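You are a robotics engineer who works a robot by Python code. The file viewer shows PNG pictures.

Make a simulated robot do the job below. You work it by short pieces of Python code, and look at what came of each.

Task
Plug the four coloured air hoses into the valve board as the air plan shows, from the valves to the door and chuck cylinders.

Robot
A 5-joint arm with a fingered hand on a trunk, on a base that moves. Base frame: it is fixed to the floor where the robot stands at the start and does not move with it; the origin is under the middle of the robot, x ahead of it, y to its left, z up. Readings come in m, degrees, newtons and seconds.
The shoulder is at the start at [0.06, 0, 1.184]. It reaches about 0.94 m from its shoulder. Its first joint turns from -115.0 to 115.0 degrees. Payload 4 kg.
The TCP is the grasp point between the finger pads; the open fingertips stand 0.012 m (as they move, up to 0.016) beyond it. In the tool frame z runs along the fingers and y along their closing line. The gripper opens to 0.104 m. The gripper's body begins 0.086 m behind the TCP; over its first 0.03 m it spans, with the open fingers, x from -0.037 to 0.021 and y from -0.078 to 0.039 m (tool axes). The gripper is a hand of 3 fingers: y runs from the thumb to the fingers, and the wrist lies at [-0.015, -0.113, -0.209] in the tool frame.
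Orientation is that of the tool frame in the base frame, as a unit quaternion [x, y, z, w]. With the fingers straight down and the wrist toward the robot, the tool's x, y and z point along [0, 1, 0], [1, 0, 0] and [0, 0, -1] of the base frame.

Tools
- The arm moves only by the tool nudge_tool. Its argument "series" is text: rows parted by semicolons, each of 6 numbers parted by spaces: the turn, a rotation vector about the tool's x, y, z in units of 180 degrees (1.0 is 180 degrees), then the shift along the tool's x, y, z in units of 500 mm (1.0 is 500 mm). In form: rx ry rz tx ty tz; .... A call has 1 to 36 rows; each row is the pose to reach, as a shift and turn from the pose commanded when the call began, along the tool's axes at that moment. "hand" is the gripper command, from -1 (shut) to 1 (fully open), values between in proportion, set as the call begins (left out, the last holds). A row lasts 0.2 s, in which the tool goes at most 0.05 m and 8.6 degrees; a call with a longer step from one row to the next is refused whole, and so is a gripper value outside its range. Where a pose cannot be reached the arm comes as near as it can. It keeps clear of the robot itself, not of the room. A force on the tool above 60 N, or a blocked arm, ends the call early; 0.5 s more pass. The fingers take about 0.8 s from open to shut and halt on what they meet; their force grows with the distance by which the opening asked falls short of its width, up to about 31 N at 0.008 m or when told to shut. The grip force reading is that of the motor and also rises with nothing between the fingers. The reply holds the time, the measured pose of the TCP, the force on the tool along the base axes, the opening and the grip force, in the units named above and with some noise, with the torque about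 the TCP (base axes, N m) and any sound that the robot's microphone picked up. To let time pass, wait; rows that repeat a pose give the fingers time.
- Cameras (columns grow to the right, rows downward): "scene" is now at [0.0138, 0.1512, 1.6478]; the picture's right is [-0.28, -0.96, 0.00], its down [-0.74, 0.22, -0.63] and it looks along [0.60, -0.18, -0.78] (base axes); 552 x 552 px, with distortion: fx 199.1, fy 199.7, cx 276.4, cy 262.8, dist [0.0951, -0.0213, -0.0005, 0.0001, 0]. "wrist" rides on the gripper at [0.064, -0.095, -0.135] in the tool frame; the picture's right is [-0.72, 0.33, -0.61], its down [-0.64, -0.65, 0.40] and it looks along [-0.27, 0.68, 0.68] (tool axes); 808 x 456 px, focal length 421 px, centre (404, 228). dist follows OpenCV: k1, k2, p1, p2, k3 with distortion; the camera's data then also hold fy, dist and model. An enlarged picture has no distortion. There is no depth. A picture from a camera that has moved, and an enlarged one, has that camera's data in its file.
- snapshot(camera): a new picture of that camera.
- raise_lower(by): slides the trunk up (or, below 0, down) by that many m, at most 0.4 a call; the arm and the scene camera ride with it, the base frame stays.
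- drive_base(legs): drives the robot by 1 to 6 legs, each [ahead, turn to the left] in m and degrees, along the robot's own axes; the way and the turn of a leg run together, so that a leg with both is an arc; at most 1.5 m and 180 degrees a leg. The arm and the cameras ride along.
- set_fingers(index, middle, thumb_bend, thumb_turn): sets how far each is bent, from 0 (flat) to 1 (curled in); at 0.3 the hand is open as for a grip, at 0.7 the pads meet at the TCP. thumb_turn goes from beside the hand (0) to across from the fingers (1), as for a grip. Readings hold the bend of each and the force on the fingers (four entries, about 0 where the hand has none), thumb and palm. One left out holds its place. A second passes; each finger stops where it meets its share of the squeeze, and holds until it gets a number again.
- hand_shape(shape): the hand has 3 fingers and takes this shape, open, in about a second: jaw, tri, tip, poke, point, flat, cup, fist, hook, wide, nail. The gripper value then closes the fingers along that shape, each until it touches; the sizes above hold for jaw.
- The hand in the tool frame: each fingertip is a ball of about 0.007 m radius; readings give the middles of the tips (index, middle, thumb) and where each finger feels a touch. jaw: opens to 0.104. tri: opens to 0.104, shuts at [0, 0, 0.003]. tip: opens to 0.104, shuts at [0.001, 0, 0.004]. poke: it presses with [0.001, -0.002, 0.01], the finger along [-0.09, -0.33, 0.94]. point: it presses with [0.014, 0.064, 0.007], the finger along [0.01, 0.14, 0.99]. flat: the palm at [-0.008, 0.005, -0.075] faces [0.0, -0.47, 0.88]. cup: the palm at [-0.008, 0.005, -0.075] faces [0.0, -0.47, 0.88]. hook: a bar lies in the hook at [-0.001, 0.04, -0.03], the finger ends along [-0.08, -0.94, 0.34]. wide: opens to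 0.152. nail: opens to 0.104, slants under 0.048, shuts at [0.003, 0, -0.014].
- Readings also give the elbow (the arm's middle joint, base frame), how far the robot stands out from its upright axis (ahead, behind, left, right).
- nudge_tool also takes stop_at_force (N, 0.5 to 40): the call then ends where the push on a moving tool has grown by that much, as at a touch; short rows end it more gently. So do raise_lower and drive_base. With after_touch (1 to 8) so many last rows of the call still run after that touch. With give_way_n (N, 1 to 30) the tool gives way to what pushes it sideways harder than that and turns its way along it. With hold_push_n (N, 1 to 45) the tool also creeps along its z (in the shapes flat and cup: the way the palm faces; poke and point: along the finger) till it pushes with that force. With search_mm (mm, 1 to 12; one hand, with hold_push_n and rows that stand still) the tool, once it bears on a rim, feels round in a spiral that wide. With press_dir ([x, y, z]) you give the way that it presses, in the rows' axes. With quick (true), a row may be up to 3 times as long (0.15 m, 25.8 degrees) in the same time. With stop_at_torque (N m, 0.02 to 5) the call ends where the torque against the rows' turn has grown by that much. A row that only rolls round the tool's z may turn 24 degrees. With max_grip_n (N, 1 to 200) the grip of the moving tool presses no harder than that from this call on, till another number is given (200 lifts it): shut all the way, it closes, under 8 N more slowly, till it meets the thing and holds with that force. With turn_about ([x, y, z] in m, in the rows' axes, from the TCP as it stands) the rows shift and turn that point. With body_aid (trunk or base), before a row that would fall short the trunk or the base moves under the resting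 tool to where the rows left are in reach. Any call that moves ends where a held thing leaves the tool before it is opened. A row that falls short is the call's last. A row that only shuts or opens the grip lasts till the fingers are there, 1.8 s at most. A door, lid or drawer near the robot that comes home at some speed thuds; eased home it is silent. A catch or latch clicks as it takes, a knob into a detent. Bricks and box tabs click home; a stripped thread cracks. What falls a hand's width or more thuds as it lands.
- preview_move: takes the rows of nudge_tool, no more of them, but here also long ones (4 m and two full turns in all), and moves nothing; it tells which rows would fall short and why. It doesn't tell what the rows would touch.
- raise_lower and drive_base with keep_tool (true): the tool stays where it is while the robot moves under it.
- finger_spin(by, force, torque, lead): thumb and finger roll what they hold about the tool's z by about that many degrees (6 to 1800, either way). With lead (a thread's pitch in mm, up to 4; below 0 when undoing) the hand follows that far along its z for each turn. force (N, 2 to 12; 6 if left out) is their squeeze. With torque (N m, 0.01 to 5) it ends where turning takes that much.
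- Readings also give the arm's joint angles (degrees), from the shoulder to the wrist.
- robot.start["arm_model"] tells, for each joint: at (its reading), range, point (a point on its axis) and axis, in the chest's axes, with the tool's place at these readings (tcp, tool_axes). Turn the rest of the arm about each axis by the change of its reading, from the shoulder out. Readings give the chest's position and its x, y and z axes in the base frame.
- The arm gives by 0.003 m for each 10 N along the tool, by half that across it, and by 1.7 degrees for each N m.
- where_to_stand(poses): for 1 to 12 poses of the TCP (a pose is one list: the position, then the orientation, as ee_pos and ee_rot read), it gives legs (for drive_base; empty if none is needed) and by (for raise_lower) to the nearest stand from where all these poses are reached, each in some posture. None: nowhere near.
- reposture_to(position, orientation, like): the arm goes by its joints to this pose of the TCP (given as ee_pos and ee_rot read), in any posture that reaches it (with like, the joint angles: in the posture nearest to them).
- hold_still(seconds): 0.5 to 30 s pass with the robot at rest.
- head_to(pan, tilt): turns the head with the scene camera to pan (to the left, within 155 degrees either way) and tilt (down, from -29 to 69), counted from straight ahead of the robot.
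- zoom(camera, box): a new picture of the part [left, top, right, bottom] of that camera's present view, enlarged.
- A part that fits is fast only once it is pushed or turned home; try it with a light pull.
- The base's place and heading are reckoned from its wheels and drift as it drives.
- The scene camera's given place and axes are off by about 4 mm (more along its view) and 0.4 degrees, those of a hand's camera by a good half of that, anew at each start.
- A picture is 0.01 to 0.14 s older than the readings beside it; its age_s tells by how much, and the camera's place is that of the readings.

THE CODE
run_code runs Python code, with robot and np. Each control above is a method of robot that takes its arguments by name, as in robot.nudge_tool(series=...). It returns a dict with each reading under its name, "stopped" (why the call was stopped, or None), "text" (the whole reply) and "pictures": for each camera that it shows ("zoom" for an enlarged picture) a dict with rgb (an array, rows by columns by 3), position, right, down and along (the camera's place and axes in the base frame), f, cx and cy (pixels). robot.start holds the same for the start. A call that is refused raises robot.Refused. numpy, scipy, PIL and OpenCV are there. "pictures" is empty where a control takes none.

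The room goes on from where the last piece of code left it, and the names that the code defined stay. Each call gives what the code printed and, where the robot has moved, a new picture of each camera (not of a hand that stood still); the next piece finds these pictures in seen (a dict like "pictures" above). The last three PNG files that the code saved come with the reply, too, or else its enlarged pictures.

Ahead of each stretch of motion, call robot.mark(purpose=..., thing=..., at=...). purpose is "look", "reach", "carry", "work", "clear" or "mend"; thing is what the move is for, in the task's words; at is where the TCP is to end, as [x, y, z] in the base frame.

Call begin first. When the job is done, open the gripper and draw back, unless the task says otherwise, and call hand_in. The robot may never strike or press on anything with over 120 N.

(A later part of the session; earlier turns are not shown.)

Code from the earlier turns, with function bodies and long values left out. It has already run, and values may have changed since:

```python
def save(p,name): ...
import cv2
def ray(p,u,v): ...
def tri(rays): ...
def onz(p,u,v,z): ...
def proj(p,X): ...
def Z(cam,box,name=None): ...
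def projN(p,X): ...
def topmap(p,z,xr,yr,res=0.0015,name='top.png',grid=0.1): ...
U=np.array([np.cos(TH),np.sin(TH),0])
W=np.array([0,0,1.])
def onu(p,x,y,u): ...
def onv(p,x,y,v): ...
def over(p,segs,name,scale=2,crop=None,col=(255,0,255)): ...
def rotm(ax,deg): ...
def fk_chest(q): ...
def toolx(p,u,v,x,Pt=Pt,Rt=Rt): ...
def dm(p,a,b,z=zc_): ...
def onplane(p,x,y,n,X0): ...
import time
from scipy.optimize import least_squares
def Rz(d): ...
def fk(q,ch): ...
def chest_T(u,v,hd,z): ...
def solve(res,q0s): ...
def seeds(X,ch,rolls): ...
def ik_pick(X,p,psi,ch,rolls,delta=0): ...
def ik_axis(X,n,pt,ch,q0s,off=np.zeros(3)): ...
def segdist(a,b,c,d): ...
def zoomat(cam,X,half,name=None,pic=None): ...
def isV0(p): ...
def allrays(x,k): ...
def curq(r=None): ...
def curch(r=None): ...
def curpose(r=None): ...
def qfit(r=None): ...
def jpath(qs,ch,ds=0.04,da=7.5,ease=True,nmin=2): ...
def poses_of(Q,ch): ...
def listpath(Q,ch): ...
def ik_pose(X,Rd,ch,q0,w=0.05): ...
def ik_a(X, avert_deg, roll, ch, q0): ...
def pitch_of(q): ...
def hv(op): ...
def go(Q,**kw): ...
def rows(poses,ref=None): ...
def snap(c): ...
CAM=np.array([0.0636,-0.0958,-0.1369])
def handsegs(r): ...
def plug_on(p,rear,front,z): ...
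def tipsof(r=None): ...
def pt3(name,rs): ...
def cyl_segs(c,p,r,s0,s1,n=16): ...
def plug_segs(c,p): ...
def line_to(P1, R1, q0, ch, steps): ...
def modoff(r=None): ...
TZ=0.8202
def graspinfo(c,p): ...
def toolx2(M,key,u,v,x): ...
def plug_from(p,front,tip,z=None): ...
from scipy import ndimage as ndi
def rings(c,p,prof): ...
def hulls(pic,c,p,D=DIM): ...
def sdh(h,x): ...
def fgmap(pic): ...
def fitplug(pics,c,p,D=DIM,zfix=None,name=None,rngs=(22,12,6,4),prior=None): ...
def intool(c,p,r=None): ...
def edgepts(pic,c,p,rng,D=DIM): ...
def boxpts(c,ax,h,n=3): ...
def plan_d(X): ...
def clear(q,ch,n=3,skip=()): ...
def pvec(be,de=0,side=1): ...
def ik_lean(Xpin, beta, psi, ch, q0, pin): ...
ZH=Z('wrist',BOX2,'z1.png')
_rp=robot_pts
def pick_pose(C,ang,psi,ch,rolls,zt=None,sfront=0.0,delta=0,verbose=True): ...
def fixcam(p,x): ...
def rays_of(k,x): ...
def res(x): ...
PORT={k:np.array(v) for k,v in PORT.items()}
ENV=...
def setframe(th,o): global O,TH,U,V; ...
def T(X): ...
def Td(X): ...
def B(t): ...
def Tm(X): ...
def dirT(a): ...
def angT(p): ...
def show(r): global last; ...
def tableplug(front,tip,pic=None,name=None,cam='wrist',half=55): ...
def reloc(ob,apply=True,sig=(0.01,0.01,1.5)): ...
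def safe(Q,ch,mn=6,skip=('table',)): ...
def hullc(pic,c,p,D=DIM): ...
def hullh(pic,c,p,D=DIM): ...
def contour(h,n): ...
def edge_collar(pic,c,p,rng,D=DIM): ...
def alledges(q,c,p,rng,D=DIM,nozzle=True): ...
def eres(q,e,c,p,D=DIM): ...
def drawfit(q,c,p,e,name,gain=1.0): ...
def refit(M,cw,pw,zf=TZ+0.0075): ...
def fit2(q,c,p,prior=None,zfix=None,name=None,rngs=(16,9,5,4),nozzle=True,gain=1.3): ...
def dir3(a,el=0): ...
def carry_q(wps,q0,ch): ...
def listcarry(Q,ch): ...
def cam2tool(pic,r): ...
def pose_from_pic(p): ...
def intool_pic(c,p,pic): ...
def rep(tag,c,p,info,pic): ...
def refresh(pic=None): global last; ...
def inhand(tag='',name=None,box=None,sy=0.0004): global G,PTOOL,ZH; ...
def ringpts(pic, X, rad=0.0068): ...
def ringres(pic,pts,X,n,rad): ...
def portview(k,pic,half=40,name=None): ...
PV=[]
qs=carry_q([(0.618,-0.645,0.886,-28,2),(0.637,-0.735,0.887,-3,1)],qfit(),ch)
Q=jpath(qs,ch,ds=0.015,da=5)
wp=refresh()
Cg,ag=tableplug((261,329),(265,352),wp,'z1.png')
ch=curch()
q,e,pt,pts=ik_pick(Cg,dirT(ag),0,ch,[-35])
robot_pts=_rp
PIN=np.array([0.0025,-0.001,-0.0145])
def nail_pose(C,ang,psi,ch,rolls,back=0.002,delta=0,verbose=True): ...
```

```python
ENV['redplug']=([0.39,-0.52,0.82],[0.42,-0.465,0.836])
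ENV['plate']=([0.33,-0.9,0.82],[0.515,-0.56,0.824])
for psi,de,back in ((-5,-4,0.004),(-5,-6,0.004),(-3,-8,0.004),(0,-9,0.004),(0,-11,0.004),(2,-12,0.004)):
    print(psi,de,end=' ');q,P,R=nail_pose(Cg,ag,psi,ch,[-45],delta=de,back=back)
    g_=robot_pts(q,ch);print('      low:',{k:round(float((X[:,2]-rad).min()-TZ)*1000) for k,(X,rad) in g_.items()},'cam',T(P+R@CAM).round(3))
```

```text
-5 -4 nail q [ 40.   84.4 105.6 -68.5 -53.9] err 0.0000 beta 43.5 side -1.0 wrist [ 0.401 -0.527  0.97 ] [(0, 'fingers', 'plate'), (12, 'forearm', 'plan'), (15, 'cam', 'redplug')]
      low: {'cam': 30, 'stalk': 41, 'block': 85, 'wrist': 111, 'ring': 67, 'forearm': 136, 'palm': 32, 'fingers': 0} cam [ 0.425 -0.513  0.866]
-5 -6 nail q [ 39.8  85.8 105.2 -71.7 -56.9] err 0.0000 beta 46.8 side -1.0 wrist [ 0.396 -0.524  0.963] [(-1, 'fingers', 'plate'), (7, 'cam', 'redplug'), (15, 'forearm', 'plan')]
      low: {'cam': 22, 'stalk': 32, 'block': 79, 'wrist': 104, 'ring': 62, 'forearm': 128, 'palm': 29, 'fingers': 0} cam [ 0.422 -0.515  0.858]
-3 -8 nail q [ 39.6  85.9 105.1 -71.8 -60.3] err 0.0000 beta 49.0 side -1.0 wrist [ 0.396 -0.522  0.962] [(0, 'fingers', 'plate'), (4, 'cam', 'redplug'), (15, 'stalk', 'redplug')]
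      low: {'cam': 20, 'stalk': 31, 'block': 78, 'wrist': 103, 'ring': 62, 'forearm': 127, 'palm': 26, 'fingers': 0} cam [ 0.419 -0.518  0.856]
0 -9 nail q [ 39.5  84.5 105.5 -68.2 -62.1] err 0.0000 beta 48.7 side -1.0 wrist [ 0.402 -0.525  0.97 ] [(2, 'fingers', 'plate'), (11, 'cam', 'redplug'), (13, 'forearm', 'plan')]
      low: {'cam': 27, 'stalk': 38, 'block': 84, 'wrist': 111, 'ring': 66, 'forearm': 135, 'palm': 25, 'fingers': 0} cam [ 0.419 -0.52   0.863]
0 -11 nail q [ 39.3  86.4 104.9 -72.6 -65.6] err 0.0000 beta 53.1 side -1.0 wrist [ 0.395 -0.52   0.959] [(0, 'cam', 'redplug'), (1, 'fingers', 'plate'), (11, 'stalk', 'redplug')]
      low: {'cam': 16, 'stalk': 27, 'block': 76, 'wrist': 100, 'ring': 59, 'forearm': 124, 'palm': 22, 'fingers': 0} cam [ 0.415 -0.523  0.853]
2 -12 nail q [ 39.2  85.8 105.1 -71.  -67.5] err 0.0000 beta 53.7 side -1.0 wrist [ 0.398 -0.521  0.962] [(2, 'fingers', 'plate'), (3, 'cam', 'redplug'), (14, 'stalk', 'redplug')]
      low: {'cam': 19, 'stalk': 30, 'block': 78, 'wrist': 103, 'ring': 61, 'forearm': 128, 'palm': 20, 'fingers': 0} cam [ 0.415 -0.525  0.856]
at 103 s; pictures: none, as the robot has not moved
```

```python
del ENV['plate']
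robot.mark(purpose='mend',thing='green air hose plug (slipped, pick up again with the nails)',at=B([0.555,-0.612,0.82]).tolist())
ch=curch();q0=qfit()
qp,Pp,Rp=nail_pose(Cg,ag,-2,ch,[-45],delta=-7,back=0.003)
qh=ik_pose(Pp+[0,0,0.02],Rp,ch,qp)
w1=ik_a(B([0.575,-0.555,0.89]),66,-62,ch,q0)
w2=ik_a(B([0.558,-0.575,0.865]),pitch_of(qp)+8,qp[4]+3,ch,qp)
Q=jpath([q0,w1,w2,qh],ch,ds=0.025,da=7)
print([clear(q,ch,1)[0] for q in Q])
if safe(Q,ch,8,skip=()):
    r=robot.hand_shape(shape='nail');show(r)
    r=go(Q,hand=hv(0.024))
    wp=refresh();over(wp,plug_segs(Cg,dirT(ag)),'z1.png',scale=2,crop=(200,156,600,456),col=(0,255,255));graspinfo(Cg,dirT(ag))
```

```text
nail q [ 39.7  84.4 105.5 -68.2 -58.9] err 0.0000 beta 46.6 side -1.0 wrist [ 0.402 -0.526  0.97 ] [(12, 'cam', 'redplug'), (12, 'forearm', 'plan'), (17, 'wrist', 'plan')]
[(35, 'cam', 'plan'), (47, 'wrist', 'plan'), (38, 'wrist', 'plan'), (31, 'wrist', 'plan'), (24, 'wrist', 'plan'), (21, 'wrist', 'plan'), (26, 'wrist', 'plan'), (29, 'block', 'plan'), (30, 'block', 'plan'), (21, 'block', 'plan'), (14, 'block', 'plan'), (11, 'block', 'plan')]
rows 12 least clearance (11, 'block', 'plan') at row 11
t 103.8 stop: None | TCP(T) [ 0.5929 -0.5984  0.8886] F(T) [-0.8  0.4 -0.7] meanF None q [ 34.8  64.8  94.3   6.8 -76.8] open 0.0983 grip 0.0 ff [0.1, 0.1, 0.0, 0.1, 0.0, 0.0] bend [0.32, 0.92, 0.32, 0.97] tips [[0.0012, 0.0553, 0.0034], [-0.0088, -0.0035, -0.0463], [-0.0004, -0.0561, 0.0019]]
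t 106.7 stop: None | TCP(T) [ 0.5589 -0.6229  0.8402] F(T) [ 0.  -0.4 -0.5] meanF None q [ 39.8  81.  109.1 -68.4 -59.1] open 0.0229 grip 0.0 ff [0.0, 0.1, 0.0, 0.0, 0.0, 0.0] bend [0.71, 0.93, 0.5, 1.0] tips [[0.0025, 0.019, -0.0125], [-0.0095, -0.0041, -0.047], [0.0015, -0.0202, -0.0152]]
tips s [ -3.6 -17.5  -0. ] lat [ 18.2  -7.9 -20.9] h [19.2 50.7 20.4]
touch s [nan nan nan] lat [nan nan nan] h [nan nan nan]
at 107 s; pictures: scene, wrist, z1.png
```

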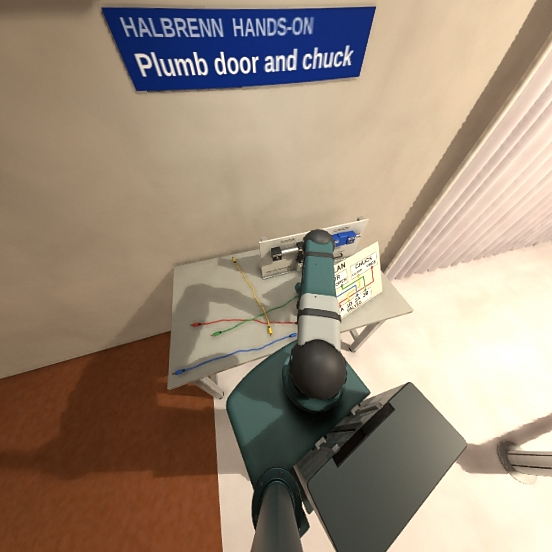

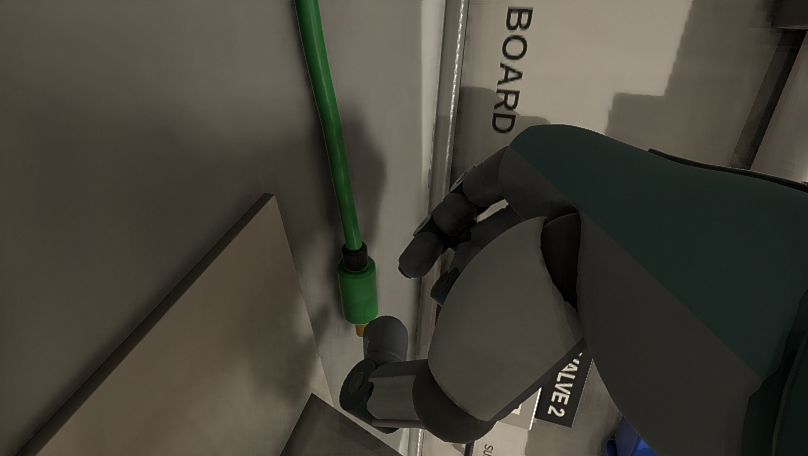

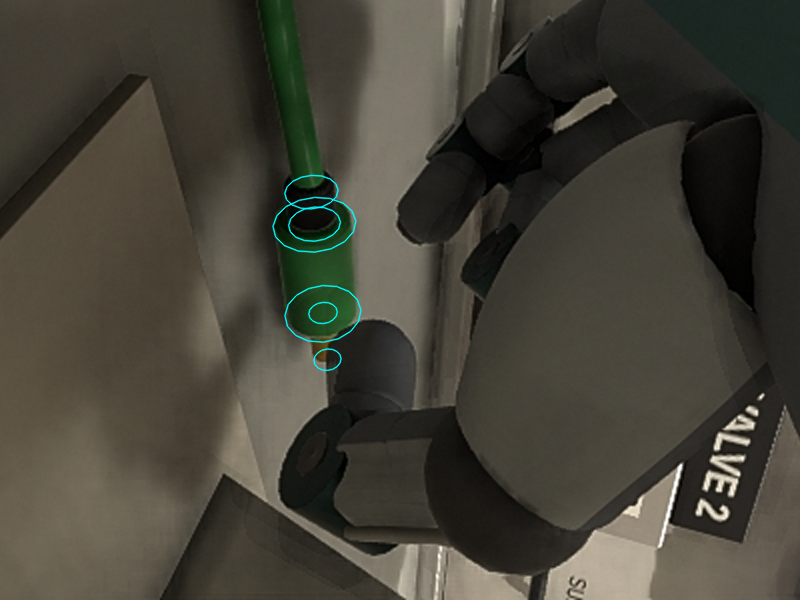

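```python
def touchdown(qp,Pp,Rp,z0,thr=2.0):
    ch=curch();dz=[z for z in (0.036,0.031,0.026,0.021,0.016,0.011,0.007,0.005) if z<z0-0.002]+list(np.arange(0.0035,-0.004,-0.0012))
    return go(line_to(Pp,Rp,qp,ch,[Pp+[0,0,z] for z in dz]),stop_at_force=thr)
def shut(n=8,push=3):
    P,R=curpose()
    r=robot.nudge_tool(series='0 0 0 0 0 0; 0 0 0 0 0 0; 0 0 0 0 0 0',hand=-1,max_grip_n=n,hold_push_n=push,press_dir=(R.T@-W).tolist());show(r);return r
r=touchdown(qp,Pp,Rp,0.02);refresh();graspinfo(Cg,dirT(ag))
P,R=curpose();h=(P+R@PIN)[2]-TZ;print('pin h',h)
if h<0.012:
    r=shut()
    BOX4=[280,215,480,328];ZG=Z('wrist',BOX4,'z1.png');refresh(ZG)
```

```text
t 109.3 stop: stopped in row 11: the force on the tool changed by as much as was asked; the commanded pose now lies on the row's line, as far along as the tool got | TCP(T) [ 0.5628 -0.6229  0.8206] F(T) [ 0.5 -0.9  1.2] meanF None q [ 39.5  84.1 105.6 -67.9 -58.8] open 0.0229 grip 0.1 ff [0.0, 0.1, 0.0, 0.0, 1.2, 0.1] bend [0.71, 0.93, 0.5, 1.0] tips [[0.0025, 0.019, -0.0125], [-0.0095, -0.0041, -0.047], [0.0015, -0.0202, -0.0152]]
   EXTRA: {'touch': [None, None, [0.0076, -0.0247, -0.0107]]}
tips s [ -4.9 -18.5  -1.3] lat [ 22.1  -4.1 -17. ] h [-0.4 31.3  0.8]
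touch s [ nan  nan -1.7] lat [  nan   nan -21.4] h [ nan  nan -6.8]
pin h 0.007446492719556885
t 111.6 stop: None | TCP(T) [ 0.5631 -0.6226  0.821 ] F(T) [ 0.6 -0.1  1.1] meanF [-0.49 -0.5   3.58] q [ 39.5  84.1 105.6 -67.9 -58.7] open 0.0103 grip 3.6 ff [5.1, 0.0, 0.0, 0.0, 5.9, 0.1] bend [0.74, 1.0, 0.5, 1.0] tips [[0.0033, 0.0123, -0.0128], [-0.0086, -0.0031, -0.0579], [0.0029, -0.0142, -0.0153]]
   EXTRA: {'touch': [[0.0026, 0.0074, -0.0129], None, [0.0026, -0.0082, -0.0116]]}
at 112 s; pictures: scene, wrist, z1.png
```

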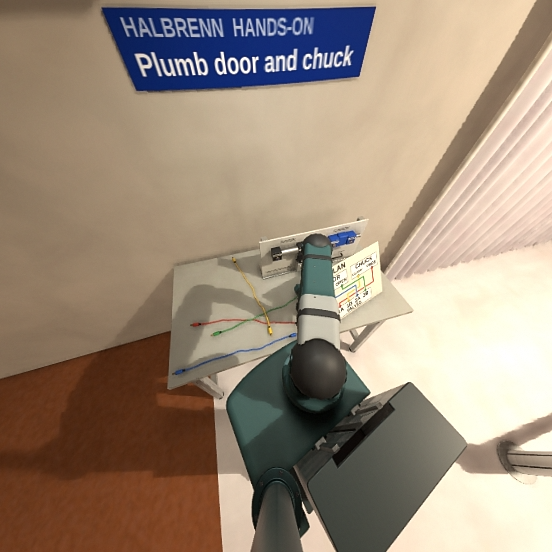

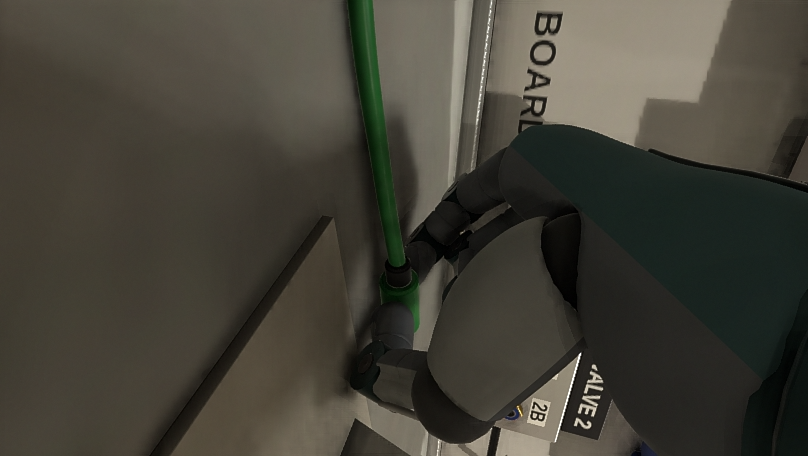

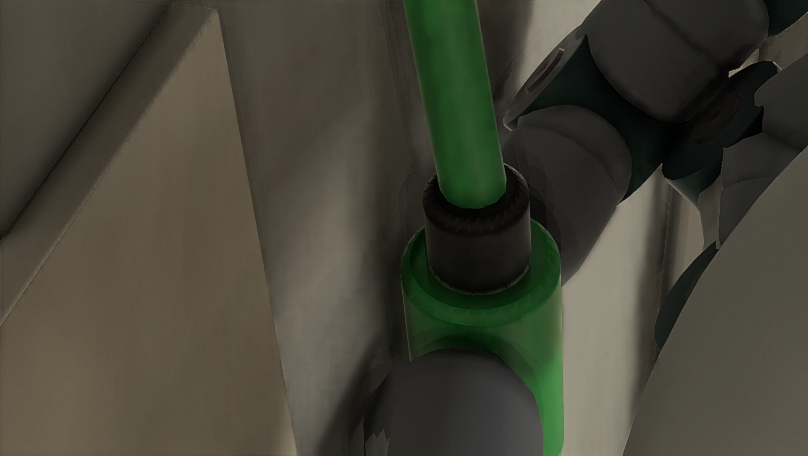

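```python
P,R=curpose()
BOX4=[300,235,500,348]
ZG=Z('wrist',BOX4)
c0=P+R@PIN+0.002*(R@pvec(46,0,-1));c0[2]=TZ+0.0075
c_,p_,info=fit2(ZG,c0,R@pvec(46,-2,-1),zfix=TZ+0.0075,nozzle=False,name='z1.png',rngs=(25,16,9,5,4));G,PTOOL=rep('gripped',c_,p_,info,ZG);G0=G.copy()
graspinfo(c_,p_)
```

```text
gripped T [ 0.5585 -0.6127  0.8259] dir -73.4 elev -0.2 | tool mm [  2.2  -0.4 -11.1] beta 46.6 delta -2.3 (176, 209, 0.65)
tips s [ -2.5 -26.5  -3. ] lat [ 12.6  -5.1 -14. ] h [ 0.8 39.9  1.9]
touch s [-1.9  nan -0.4] lat [ 7.7  nan -7.8] h [ 1.2  nan -0.2]
at 112 s; pictures: z1.png
```

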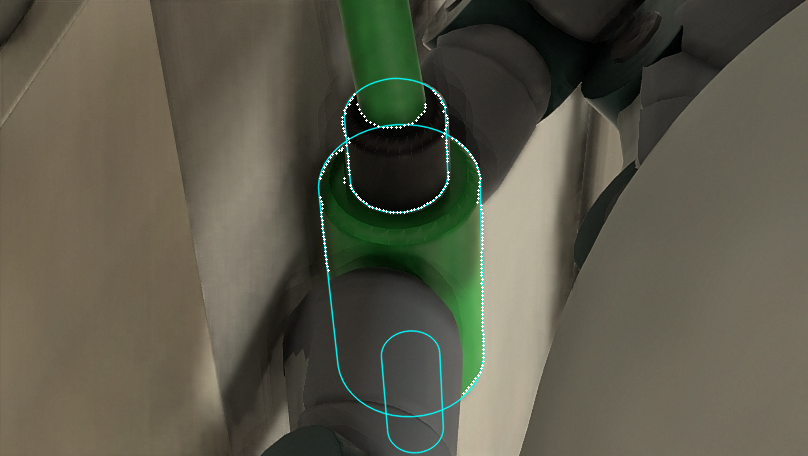

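```python
def carry_q(wps,q0,ch,g=None):
    qs=[q0];g=G if g is None else g
    for w in wps:
        pt=w[5] if np.ndim(w[5]) else pvec(w[5],0,np.sign(PTOOL[0]))
        q,e=ik_axis(B(w[:3]),dir3(w[3],w[4]),pt,ch,[qs[-1]],off=g);qs.append(q)
        if e>1e-3: print('IK miss',w,e)
    return qs
robot.mark(purpose='carry',thing='green air hose plug to valve port 2B',at=B([0.656,-0.772,0.878]).tolist())
ch=curch();q0=qfit()
qs=carry_q([(0.563,-0.606,0.838,-73,0,46),(0.59,-0.592,0.858,-62,0,36),(0.61,-0.60,0.872,-45,0,24)],q0,ch)
Q=jpath(qs,ch,ds=0.015,da=6);print([clear(q,ch,1)[0] for q in Q])
if safe(Q,ch,8):
    r=go(Q,max_grip_n=8);save(Z('wrist',BOX4),'z1.png')
```

```text
[(4, 'fingers', 'table'), (11, 'fingers', 'table'), (13, 'forearm', 'plan'), (5, 'forearm', 'plan'), (-1, 'forearm', 'plan'), (-4, 'forearm', 'plan'), (-6, 'forearm', 'plan'), (-6, 'forearm', 'plan'), (1, 'forearm', 'plan'), (17, 'forearm', 'plan'), (32, 'forearm', 'plan'), (35, 'fingers', 'table')]
rows 12 least clearance (-6, 'forearm', 'plan') at row 6
at 112 s; pictures: none, as the robot has not moved
```

```python
best=None
for v1,v2,u2,b2,d2 in [(v1,v2,u2,b2,d2) for v1 in(-0.595,-0.58) for v2 in(-0.575,-0.555) for u2 in(0.60,0.62) for b2,d2 in((34,-60),(26,-62),(36,-50))]:
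    qs=carry_q([(0.57,v1,0.842,-73,0,46),(u2,v2,0.862,d2,0,b2),(0.615,-0.595,0.872,-42,0,20)],q0,ch)
    Q=jpath(qs,ch,ds=0.015,da=6);m=min(clear(q,ch,1,('table',))[0] for q in Q[1:])
    if best is None or m[0]>best[0][0]: best=(m,(v1,v2,u2,b2,d2),Q)
print(best[:2]);Q=best[2];print([clear(q,ch,1)[0] for q in Q])
if safe(Q,ch,9):
    r=go(Q,max_grip_n=8);save(Z('wrist',BOX4),'z1.png')
```

```text
((15, 'cam', 'redplug'), (-0.595, -0.555, 0.62, 36, -50))
[(3, 'fingers', 'table'), (8, 'fingers', 'table'), (12, 'fingers', 'table'), (16, 'fingers', 'table'), (22, 'fingers', 'table'), (20, 'forearm', 'plan'), (20, 'forearm', 'plan'), (22, 'forearm', 'plan'), (27, 'forearm', 'plan'), (31, 'fingers', 'table'), (26, 'fingers', 'table'), (25, 'fingers', 'table'), (29, 'fingers', 'table'), (33, 'fingers', 'table'), (35, 'fingers', 'table')]
rows 15 least clearance (14, 'cam', 'redplug') at row 0
t 115.2 stop: None | TCP(T) [ 0.6165 -0.6046  0.8637] F(T) [-0.3  0.4 -0.1] meanF None q [ 34.4  69.6  89.3   3.7 -78.5] open 0.0103 grip 3.3 ff [3.6, 0.0, 0.0, 0.0, 3.5, 0.0] bend [0.74, 0.98, 0.5, 1.0] tips [[0.0034, 0.0113, -0.014], [-0.0092, -0.0032, -0.0551], [0.0037, -0.0146, -0.0141]]
   EXTRA: {'touch': [[0.0038, 0.006, -0.0126], None, [0.0006, -0.0093, -0.0108]]}
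at 115 s; pictures: scene, wrist, z1.png
```

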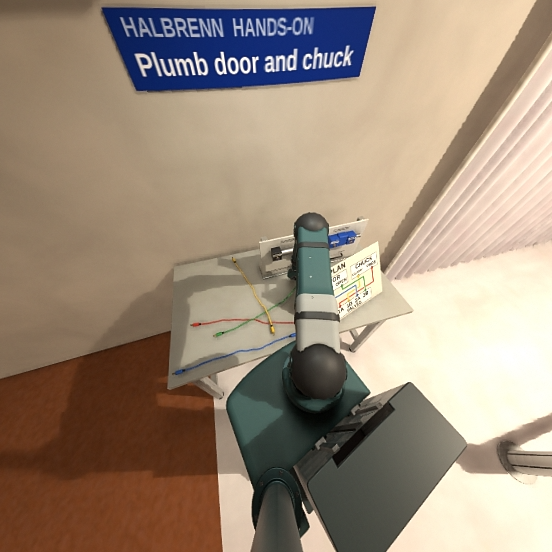

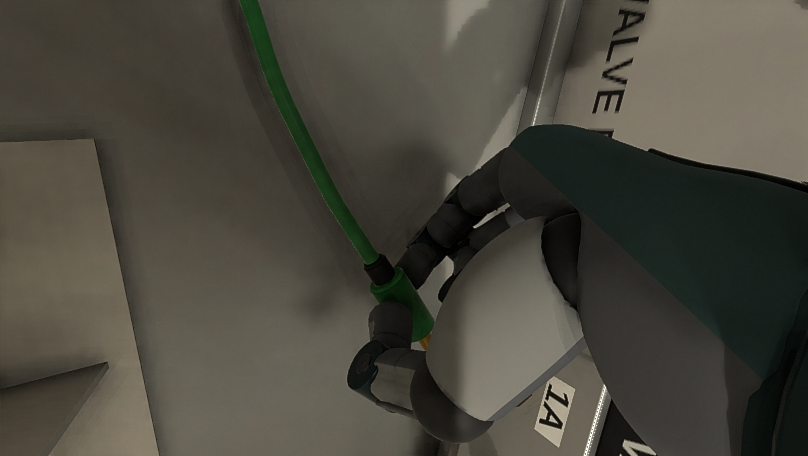

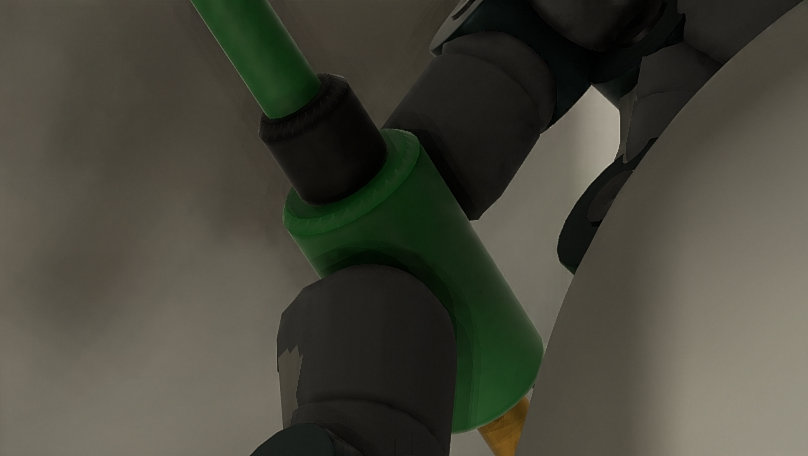

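```python
BOX4=[310,240,500,347]
def inhand(tag='',name=None,box=None,sy=0.001,tries=None):
    global G,PTOOL,ZH
    ZH=Z('wrist',box or BOX4);refresh(ZH);P,R=curpose();sd=np.sign(PTOOL[0])
    pr=lambda c,p:np.array([((R.T@(c-P))[1]-G0[1])/sy])
    best=None
    for pt in ([PTOOL] if tries is None else [pvec(b,d,sd) for b,d in tries]):
        try: o=fit2(ZH,P+R@G,R@pt,prior=pr,nozzle=sd>0,rngs=(25,16,9,5,4))
        except Exception as ex: continue
        if best is None or o[2][0]>best[2][0]: best=o
    c_,p_,info=fit2(ZH,best[0],best[1],prior=pr,name=name,nozzle=sd>0,rngs=(5,4))
    G,PTOOL=rep(tag,c_,p_,info,ZH);return c_,p_
c_,p_=inhand('upright','z1.png',tries=[(15,-3),(22,-3),(28,-3)]);graspinfo(c_,p_)
```

```text
upright T [ 0.616  -0.5965  0.8725] dir -42.7 elev 10.4 | tool mm [  1.2  -0.5 -10.3] beta 11.6 delta -5.9 (163, 209, 0.63)
tips s [-4.1  1.4 -1.8] lat [ 11.2  21.3 -10.5] h [-4.  40.2  9.7]
touch s [-3.7  nan  1.4] lat [ 6.   nan -7.1] h [-2.4  nan  5.2]
at 119 s; pictures: z1.png
```

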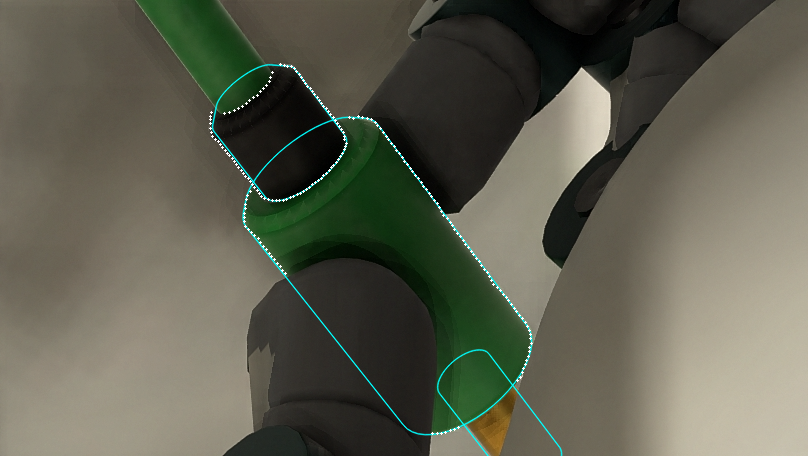

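```python
r=robot.set_fingers(middle=0.88);show(r)
save(Z('wrist',BOX4),'z1.png')
```

```text
t 122.8 stop: None | TCP(T) [ 0.6166 -0.6046  0.8636] F(T) [-0.6  0.4 -0.4] meanF [-0.17  0.21 -0.2 ] q [ 34.4  69.6  89.3   3.7 -78.5] open 0.0103 grip 4.3 ff [4.3, 0.0, 0.0, 0.0, 4.2, 0.1] bend [0.74, 0.96, 0.5, 1.0] tips [[0.004, 0.0108, -0.0143], [-0.0099, -0.0053, -0.0522], [0.0037, -0.0146, -0.0141]]
   EXTRA: {'touch': [[0.0047, 0.0057, -0.0135], None, [0.0016, -0.0087, -0.0114]]}
at 123 s; pictures: scene, wrist, z1.png
```

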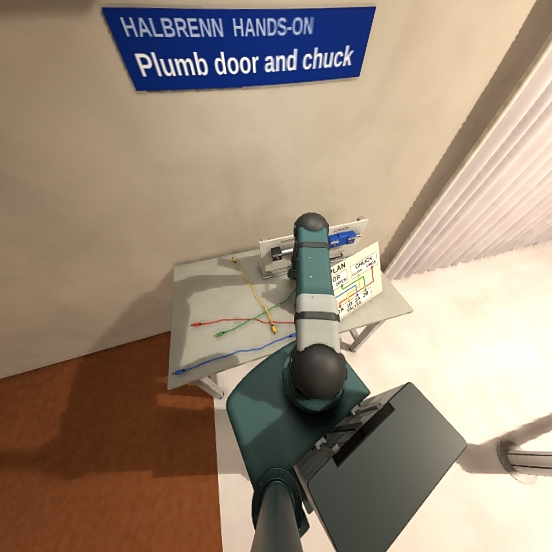

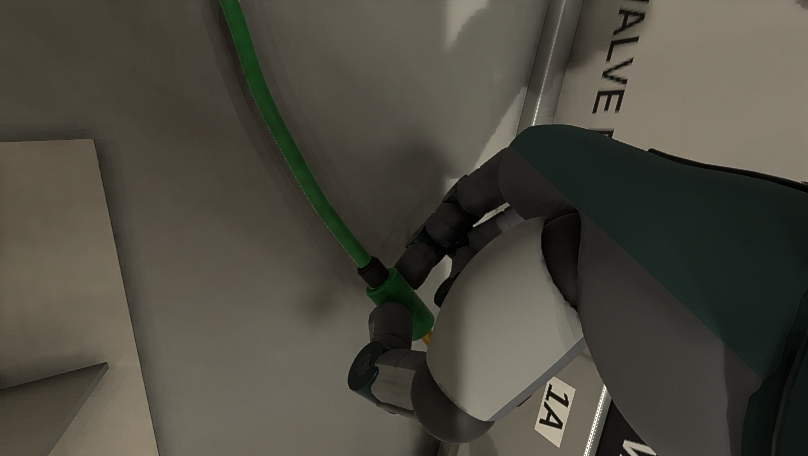

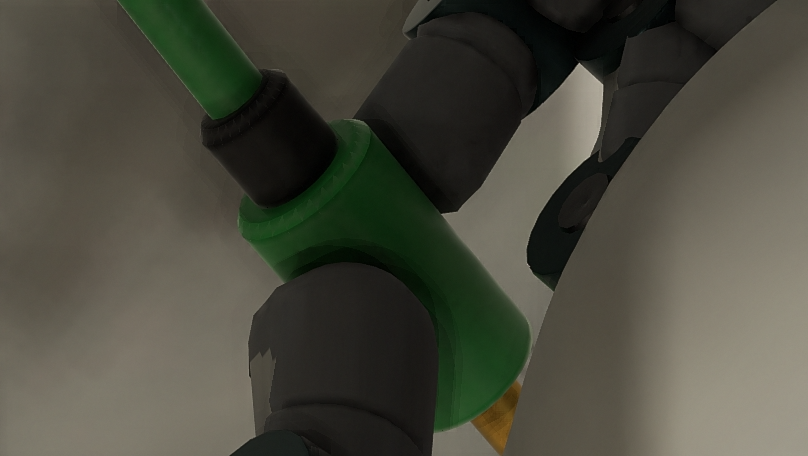

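```python
r=robot.set_fingers(middle=0.80);show(r)
c_,p_=inhand('middle .80','z1.png')
```

```text
t 127.1 stop: None | TCP(T) [ 0.6166 -0.6046  0.8635] F(T) [-0.1  0.5 -0.1] meanF [ 0.03  0.37 -0.27] q [ 34.4  69.6  89.3   3.7 -78.5] open 0.0103 grip 3.9 ff [4.0, 0.0, 0.0, 0.1, 3.9, 0.0] bend [0.74, 0.92, 0.5, 1.0] tips [[0.004, 0.0108, -0.0143], [-0.0092, -0.0067, -0.0459], [0.0027, -0.0145, -0.0153]]
   EXTRA: {'touch': [[0.0023, 0.0058, -0.0117], None, [-0.0002, -0.0092, -0.0094]]}
middle .80 T [ 0.6154 -0.5972  0.8711] dir -39.9 elev 10.9 | tool mm [ 1.7 -0.4 -8.8] beta 9.7 delta -3.8 (178, 210, 0.64)
at 127 s; pictures: scene, wrist, z1.png
```

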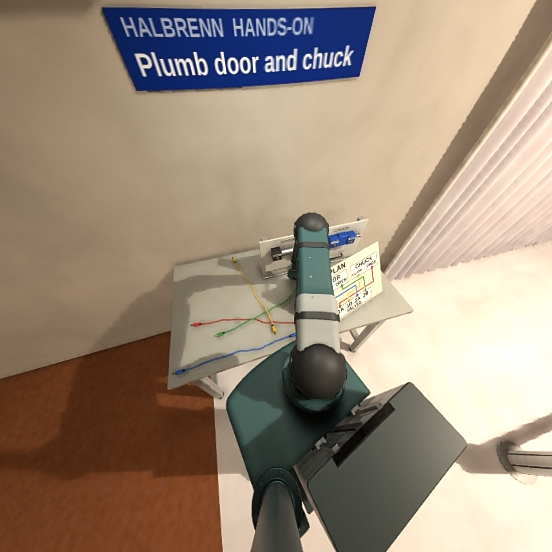

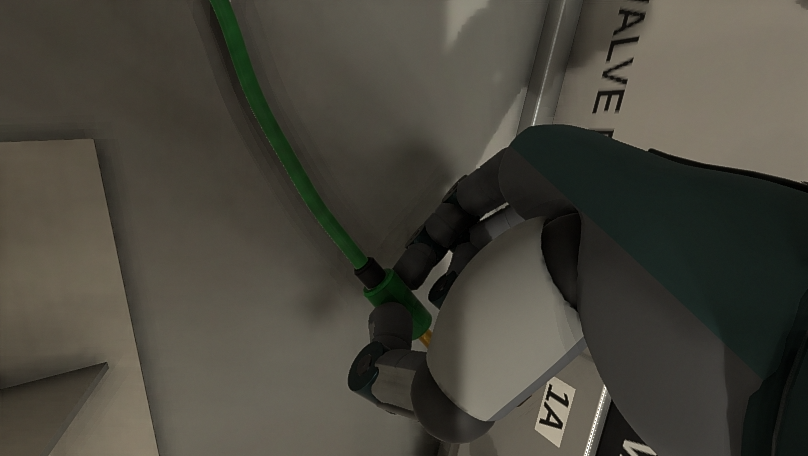

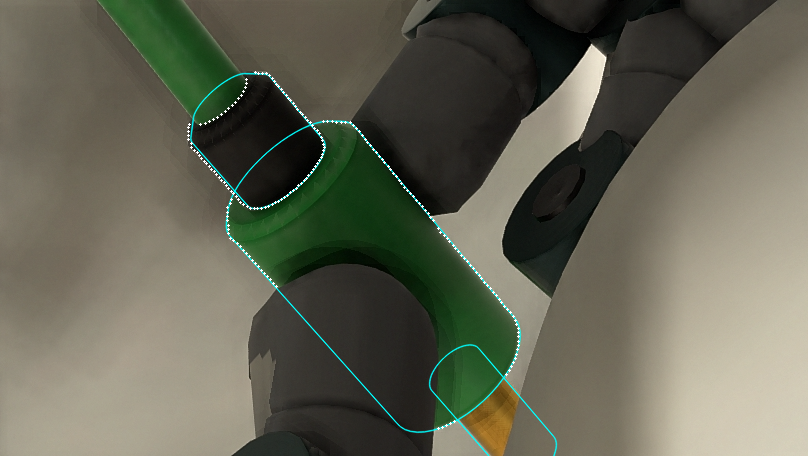

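```python
ch=curch();q0=qfit()
qs=carry_q([(0.59,-0.565,0.862,-60,0,18),(0.548,-0.535,0.846,-86,0,17)],q0,ch)
Q=jpath(qs,ch,ds=0.02,da=7.5)
if safe(Q,ch,9):
    robot.mark(purpose='mend',thing='green air hose plug (lay it down for a fresh grip)',at=fk(Q[-1],ch)[0].tolist())
    r=go(Q);ZA=Z('wrist',BOX4,'z1.png')
    if not r['stopped']:
        r=robot.set_fingers(middle=0.62);show(r);ZB=Z('wrist',BOX4,'z2.png')
```

```text
rows 10 least clearance (12, 'forearm', 'plan') at row 6
t 129.7 stop: None | TCP(T) [ 0.5491 -0.5389  0.8388] F(T) [ 0.4 -1.4  1. ] meanF None q [ 33.2  71.3 113.4 -43.2 -28.2] open 0.0098 grip 3.0 ff [3.6, 0.0, 0.0, 0.1, 3.7, 0.1] bend [0.74, 0.92, 0.5, 1.0] tips [[0.0044, 0.0108, -0.0137], [-0.0092, -0.0067, -0.0459], [0.0016, -0.0137, -0.0157]]
   EXTRA: {'touch': [[0.0007, 0.0045, -0.0103], None, [0.0005, -0.0091, -0.0089]]}
t 130.8 stop: None | TCP(T) [ 0.5492 -0.5387  0.8387] F(T) [-0.1 -0.1  0.2] meanF [ 0.13 -0.3  -0.04] q [ 33.2  71.3 113.4 -43.2 -28.2] open 0.0098 grip 3.8 ff [3.7, 0.0, 0.0, 0.0, 4.0, 0.0] bend [0.74, 0.88, 0.5, 1.0] tips [[0.0044, 0.0108, -0.0137], [-0.0089, -0.0053, -0.0365], [0.0016, -0.0137, -0.0157]]
   EXTRA: {'touch': [[0.001, 0.0051, -0.0102], None, [-0.0005, -0.0092, -0.0088]]}
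at 131 s; pictures: scene, wrist, z1.png, z2.png
```

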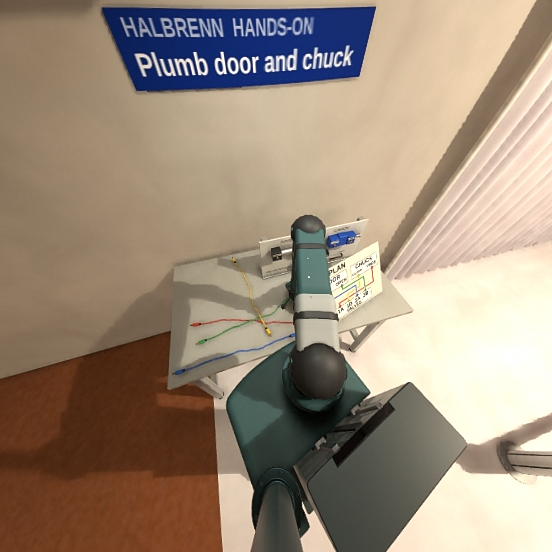

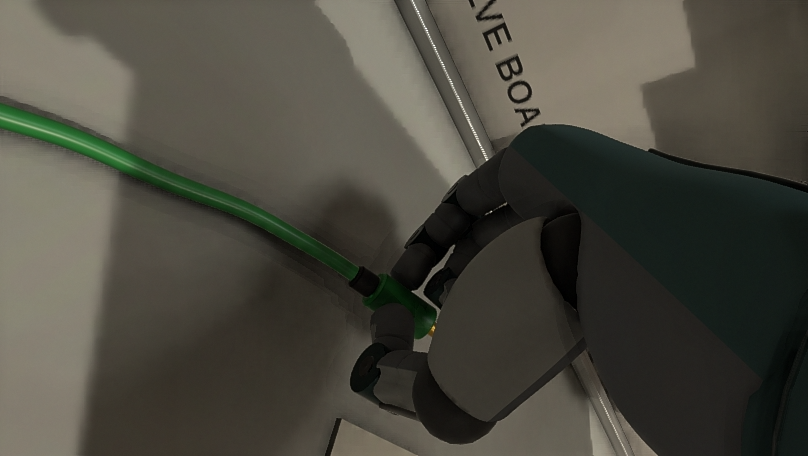

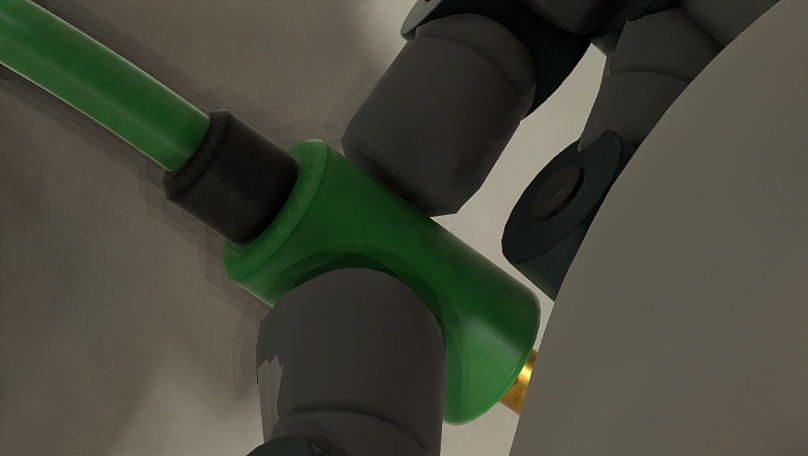

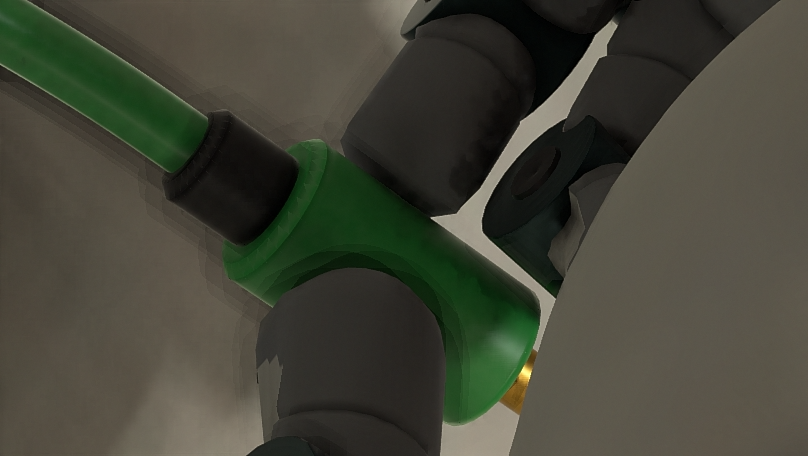

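```python
r=robot.hold_still(seconds=0.5);show(r)
ZC=Z('wrist',BOX4,'z2.png')
def fitpic(ZZ,tries,name=None,sy=0.001,g=None,tag=''):
    P,R=pose_from_pic(ZZ);sd=np.sign(PTOOL[0]);pr=lambda c,p:np.array([((R.T@(c-P))[1]-G0[1])/sy]);best=None
    for b,d in tries:
        try: o=fit2(ZZ,P+R@(G if g is None else g),R@pvec(b,d,sd),prior=pr,nozzle=sd>0,rngs=(25,16,9,5,4))
        except Exception as ex: continue
        if best is None or o[2][0]>best[2][0]: best=o
    c_,p_,info=fit2(ZZ,best[0],best[1],prior=pr,name=name,nozzle=sd>0,rngs=(5,4))
    return rep(tag,c_,p_,info,ZZ)
t0=time.time()
fitpic(ZA,[(0,0),(-5,8)]);fitpic(ZB,[(0,0),(-5,8)]);G,PTOOL=fitpic(ZC,[(0,0),(-5,8)],'z1.png');print(time.time()-t0)
```

```text
t 131.3 stop: None | TCP(T) [ 0.5492 -0.5387  0.8387] F(T) [ 0.8  0.4 -1. ] meanF [-0.33 -0.61 -0.1 ] q [ 33.2  71.3 113.4 -43.2 -28.2] open 0.0098 grip 4.0 ff [3.7, 0.0, 0.1, 0.0, 3.9, 0.1] bend [0.74, 0.87, 0.5, 1.0] tips [[0.0044, 0.0108, -0.0137], [-0.01, -0.0038, -0.036], [0.0016, -0.0137, -0.0157]]
   EXTRA: {'touch': [[0.001, 0.005, -0.0101], None, [0.0002, -0.0087, -0.0096]]}
 T [ 0.5479 -0.5352  0.8455] dir -80.9 elev 18.5 | tool mm [ 0.8 -0.6 -8.8] beta -1.5 delta 4.0 (176, 218, 0.67)
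 T [ 0.5478 -0.5353  0.8454] dir -80.8 elev 18.5 | tool mm [ 0.7 -0.6 -8.8] beta -1.5 delta 4.0 (176, 213, 0.73)
 T [ 0.5478 -0.5353  0.8454] dir -80.8 elev 18.5 | tool mm [ 0.7 -0.6 -8.8] beta -1.6 delta 4.0 (175, 213, 0.71)
22.81473207473755
at 131 s; pictures: scene, wrist, z2.png, z1.png
```

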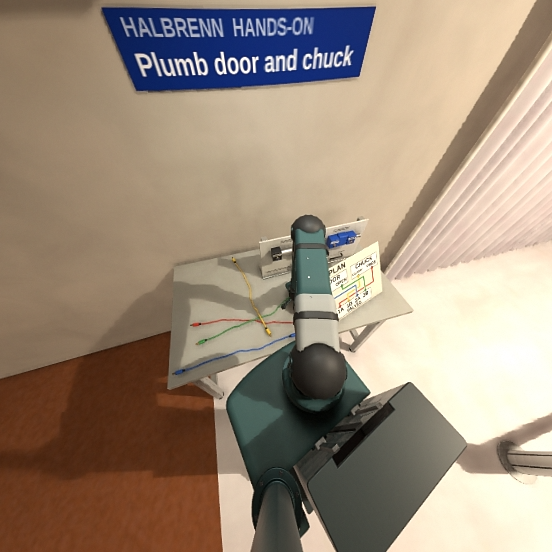

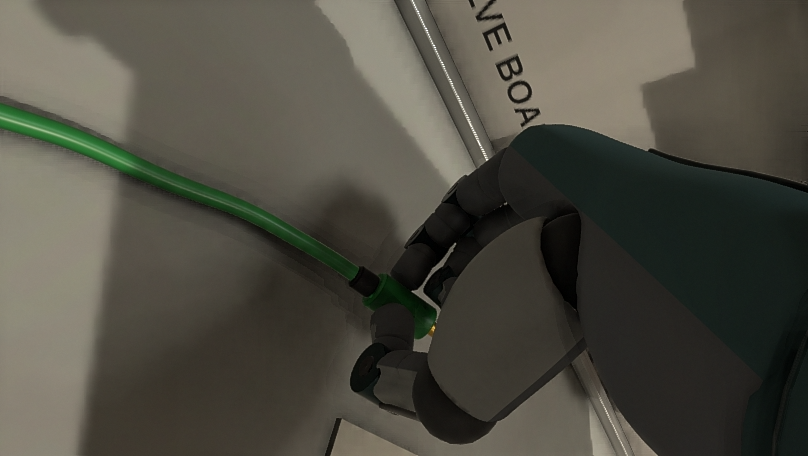

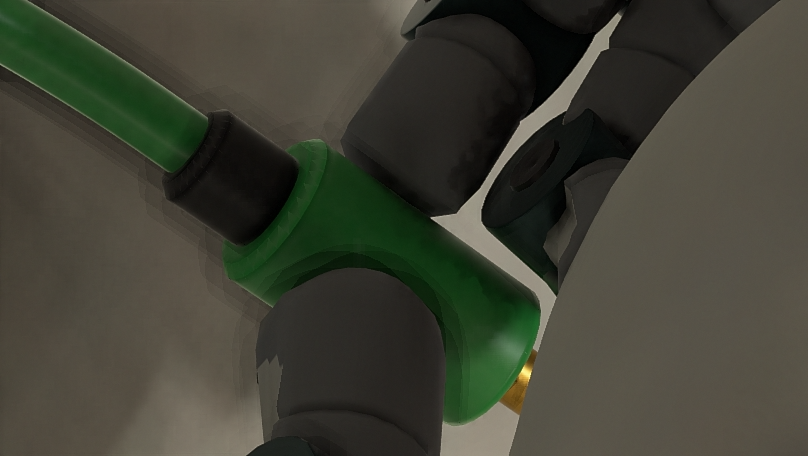

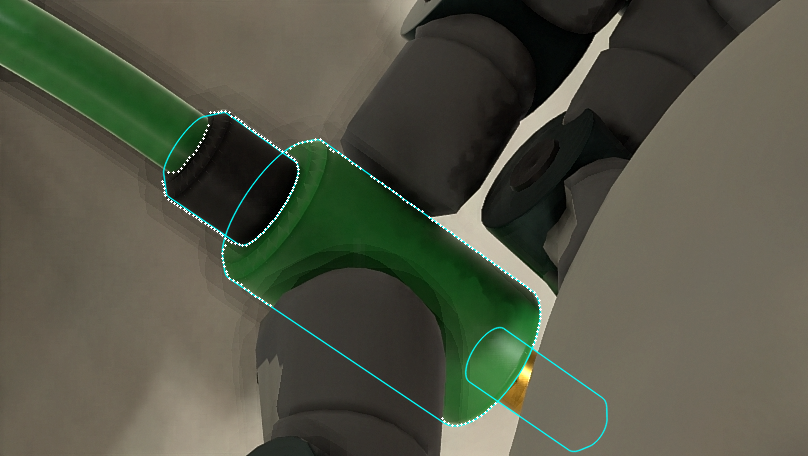

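```python
r=robot.nudge_tool(series='0 0 0 0 0 0; 0 0 0 0 0 0; 0 0 0 0 0 0; 0 0 0 0 0 0',hand=-1,max_grip_n=14);show(r)
ZA=Z('wrist',BOX4,'z2.png')
r=robot.hold_still(seconds=1.0);show(r)
ZB=Z('wrist',BOX4)
fitpic(ZA,[(0,2)]);G,PTOOL=fitpic(ZB,[(0,2)],'z1.png')
```

```text
t 132.5 stop: None | TCP(T) [ 0.5492 -0.5387  0.8387] F(T) [-0.3  0.1 -0.3] meanF [ 0.38 -0.63  0.17] q [ 33.2  71.3 113.4 -43.2 -28.2] open 0.0078 grip 6.5 ff [7.0, 0.0, 0.0, 0.1, 7.0, 0.1] bend [0.74, 0.97, 0.5, 1.0] tips [[0.0031, 0.01, -0.0126], [-0.0091, -0.0041, -0.0527], [0.0028, -0.0148, -0.0146]]
   EXTRA: {'touch': [[-0.0003, 0.0062, -0.009], None, [-0.0005, -0.0084, -0.008]]}
t 133.5 stop: None | TCP(T) [ 0.5492 -0.5387  0.8387] F(T) [ 0.5 -0.6  0.8] meanF [-0.15 -0.24  0.02] q [ 33.2  71.3 113.4 -43.2 -28.2] open 0.0079 grip 5.8 ff [7.1, 0.1, 0.1, 0.0, 7.1, 0.0] bend [0.74, 1.0, 0.5, 1.0] tips [[0.0031, 0.01, -0.0126], [-0.0097, -0.0031, -0.0589], [0.002, -0.014, -0.0157]]
   EXTRA: {'touch': [[0.0004, 0.0059, -0.009], None, [-0.001, -0.0087, -0.0081]]}
 T [ 0.5479 -0.5354  0.8446] dir -82.6 elev 16.9 | tool mm [ 0.9 -0.5 -8. ] beta 0.2 delta 2.4 (176, 210, 0.72)
 T [ 0.5479 -0.5355  0.8447] dir -81.2 elev 16.8 | tool mm [ 0.7 -0.5 -8.1] beta 0.1 delta 3.8 (176, 210, 0.67)
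at 133 s; pictures: scene, wrist, z2.png, z1.png
```

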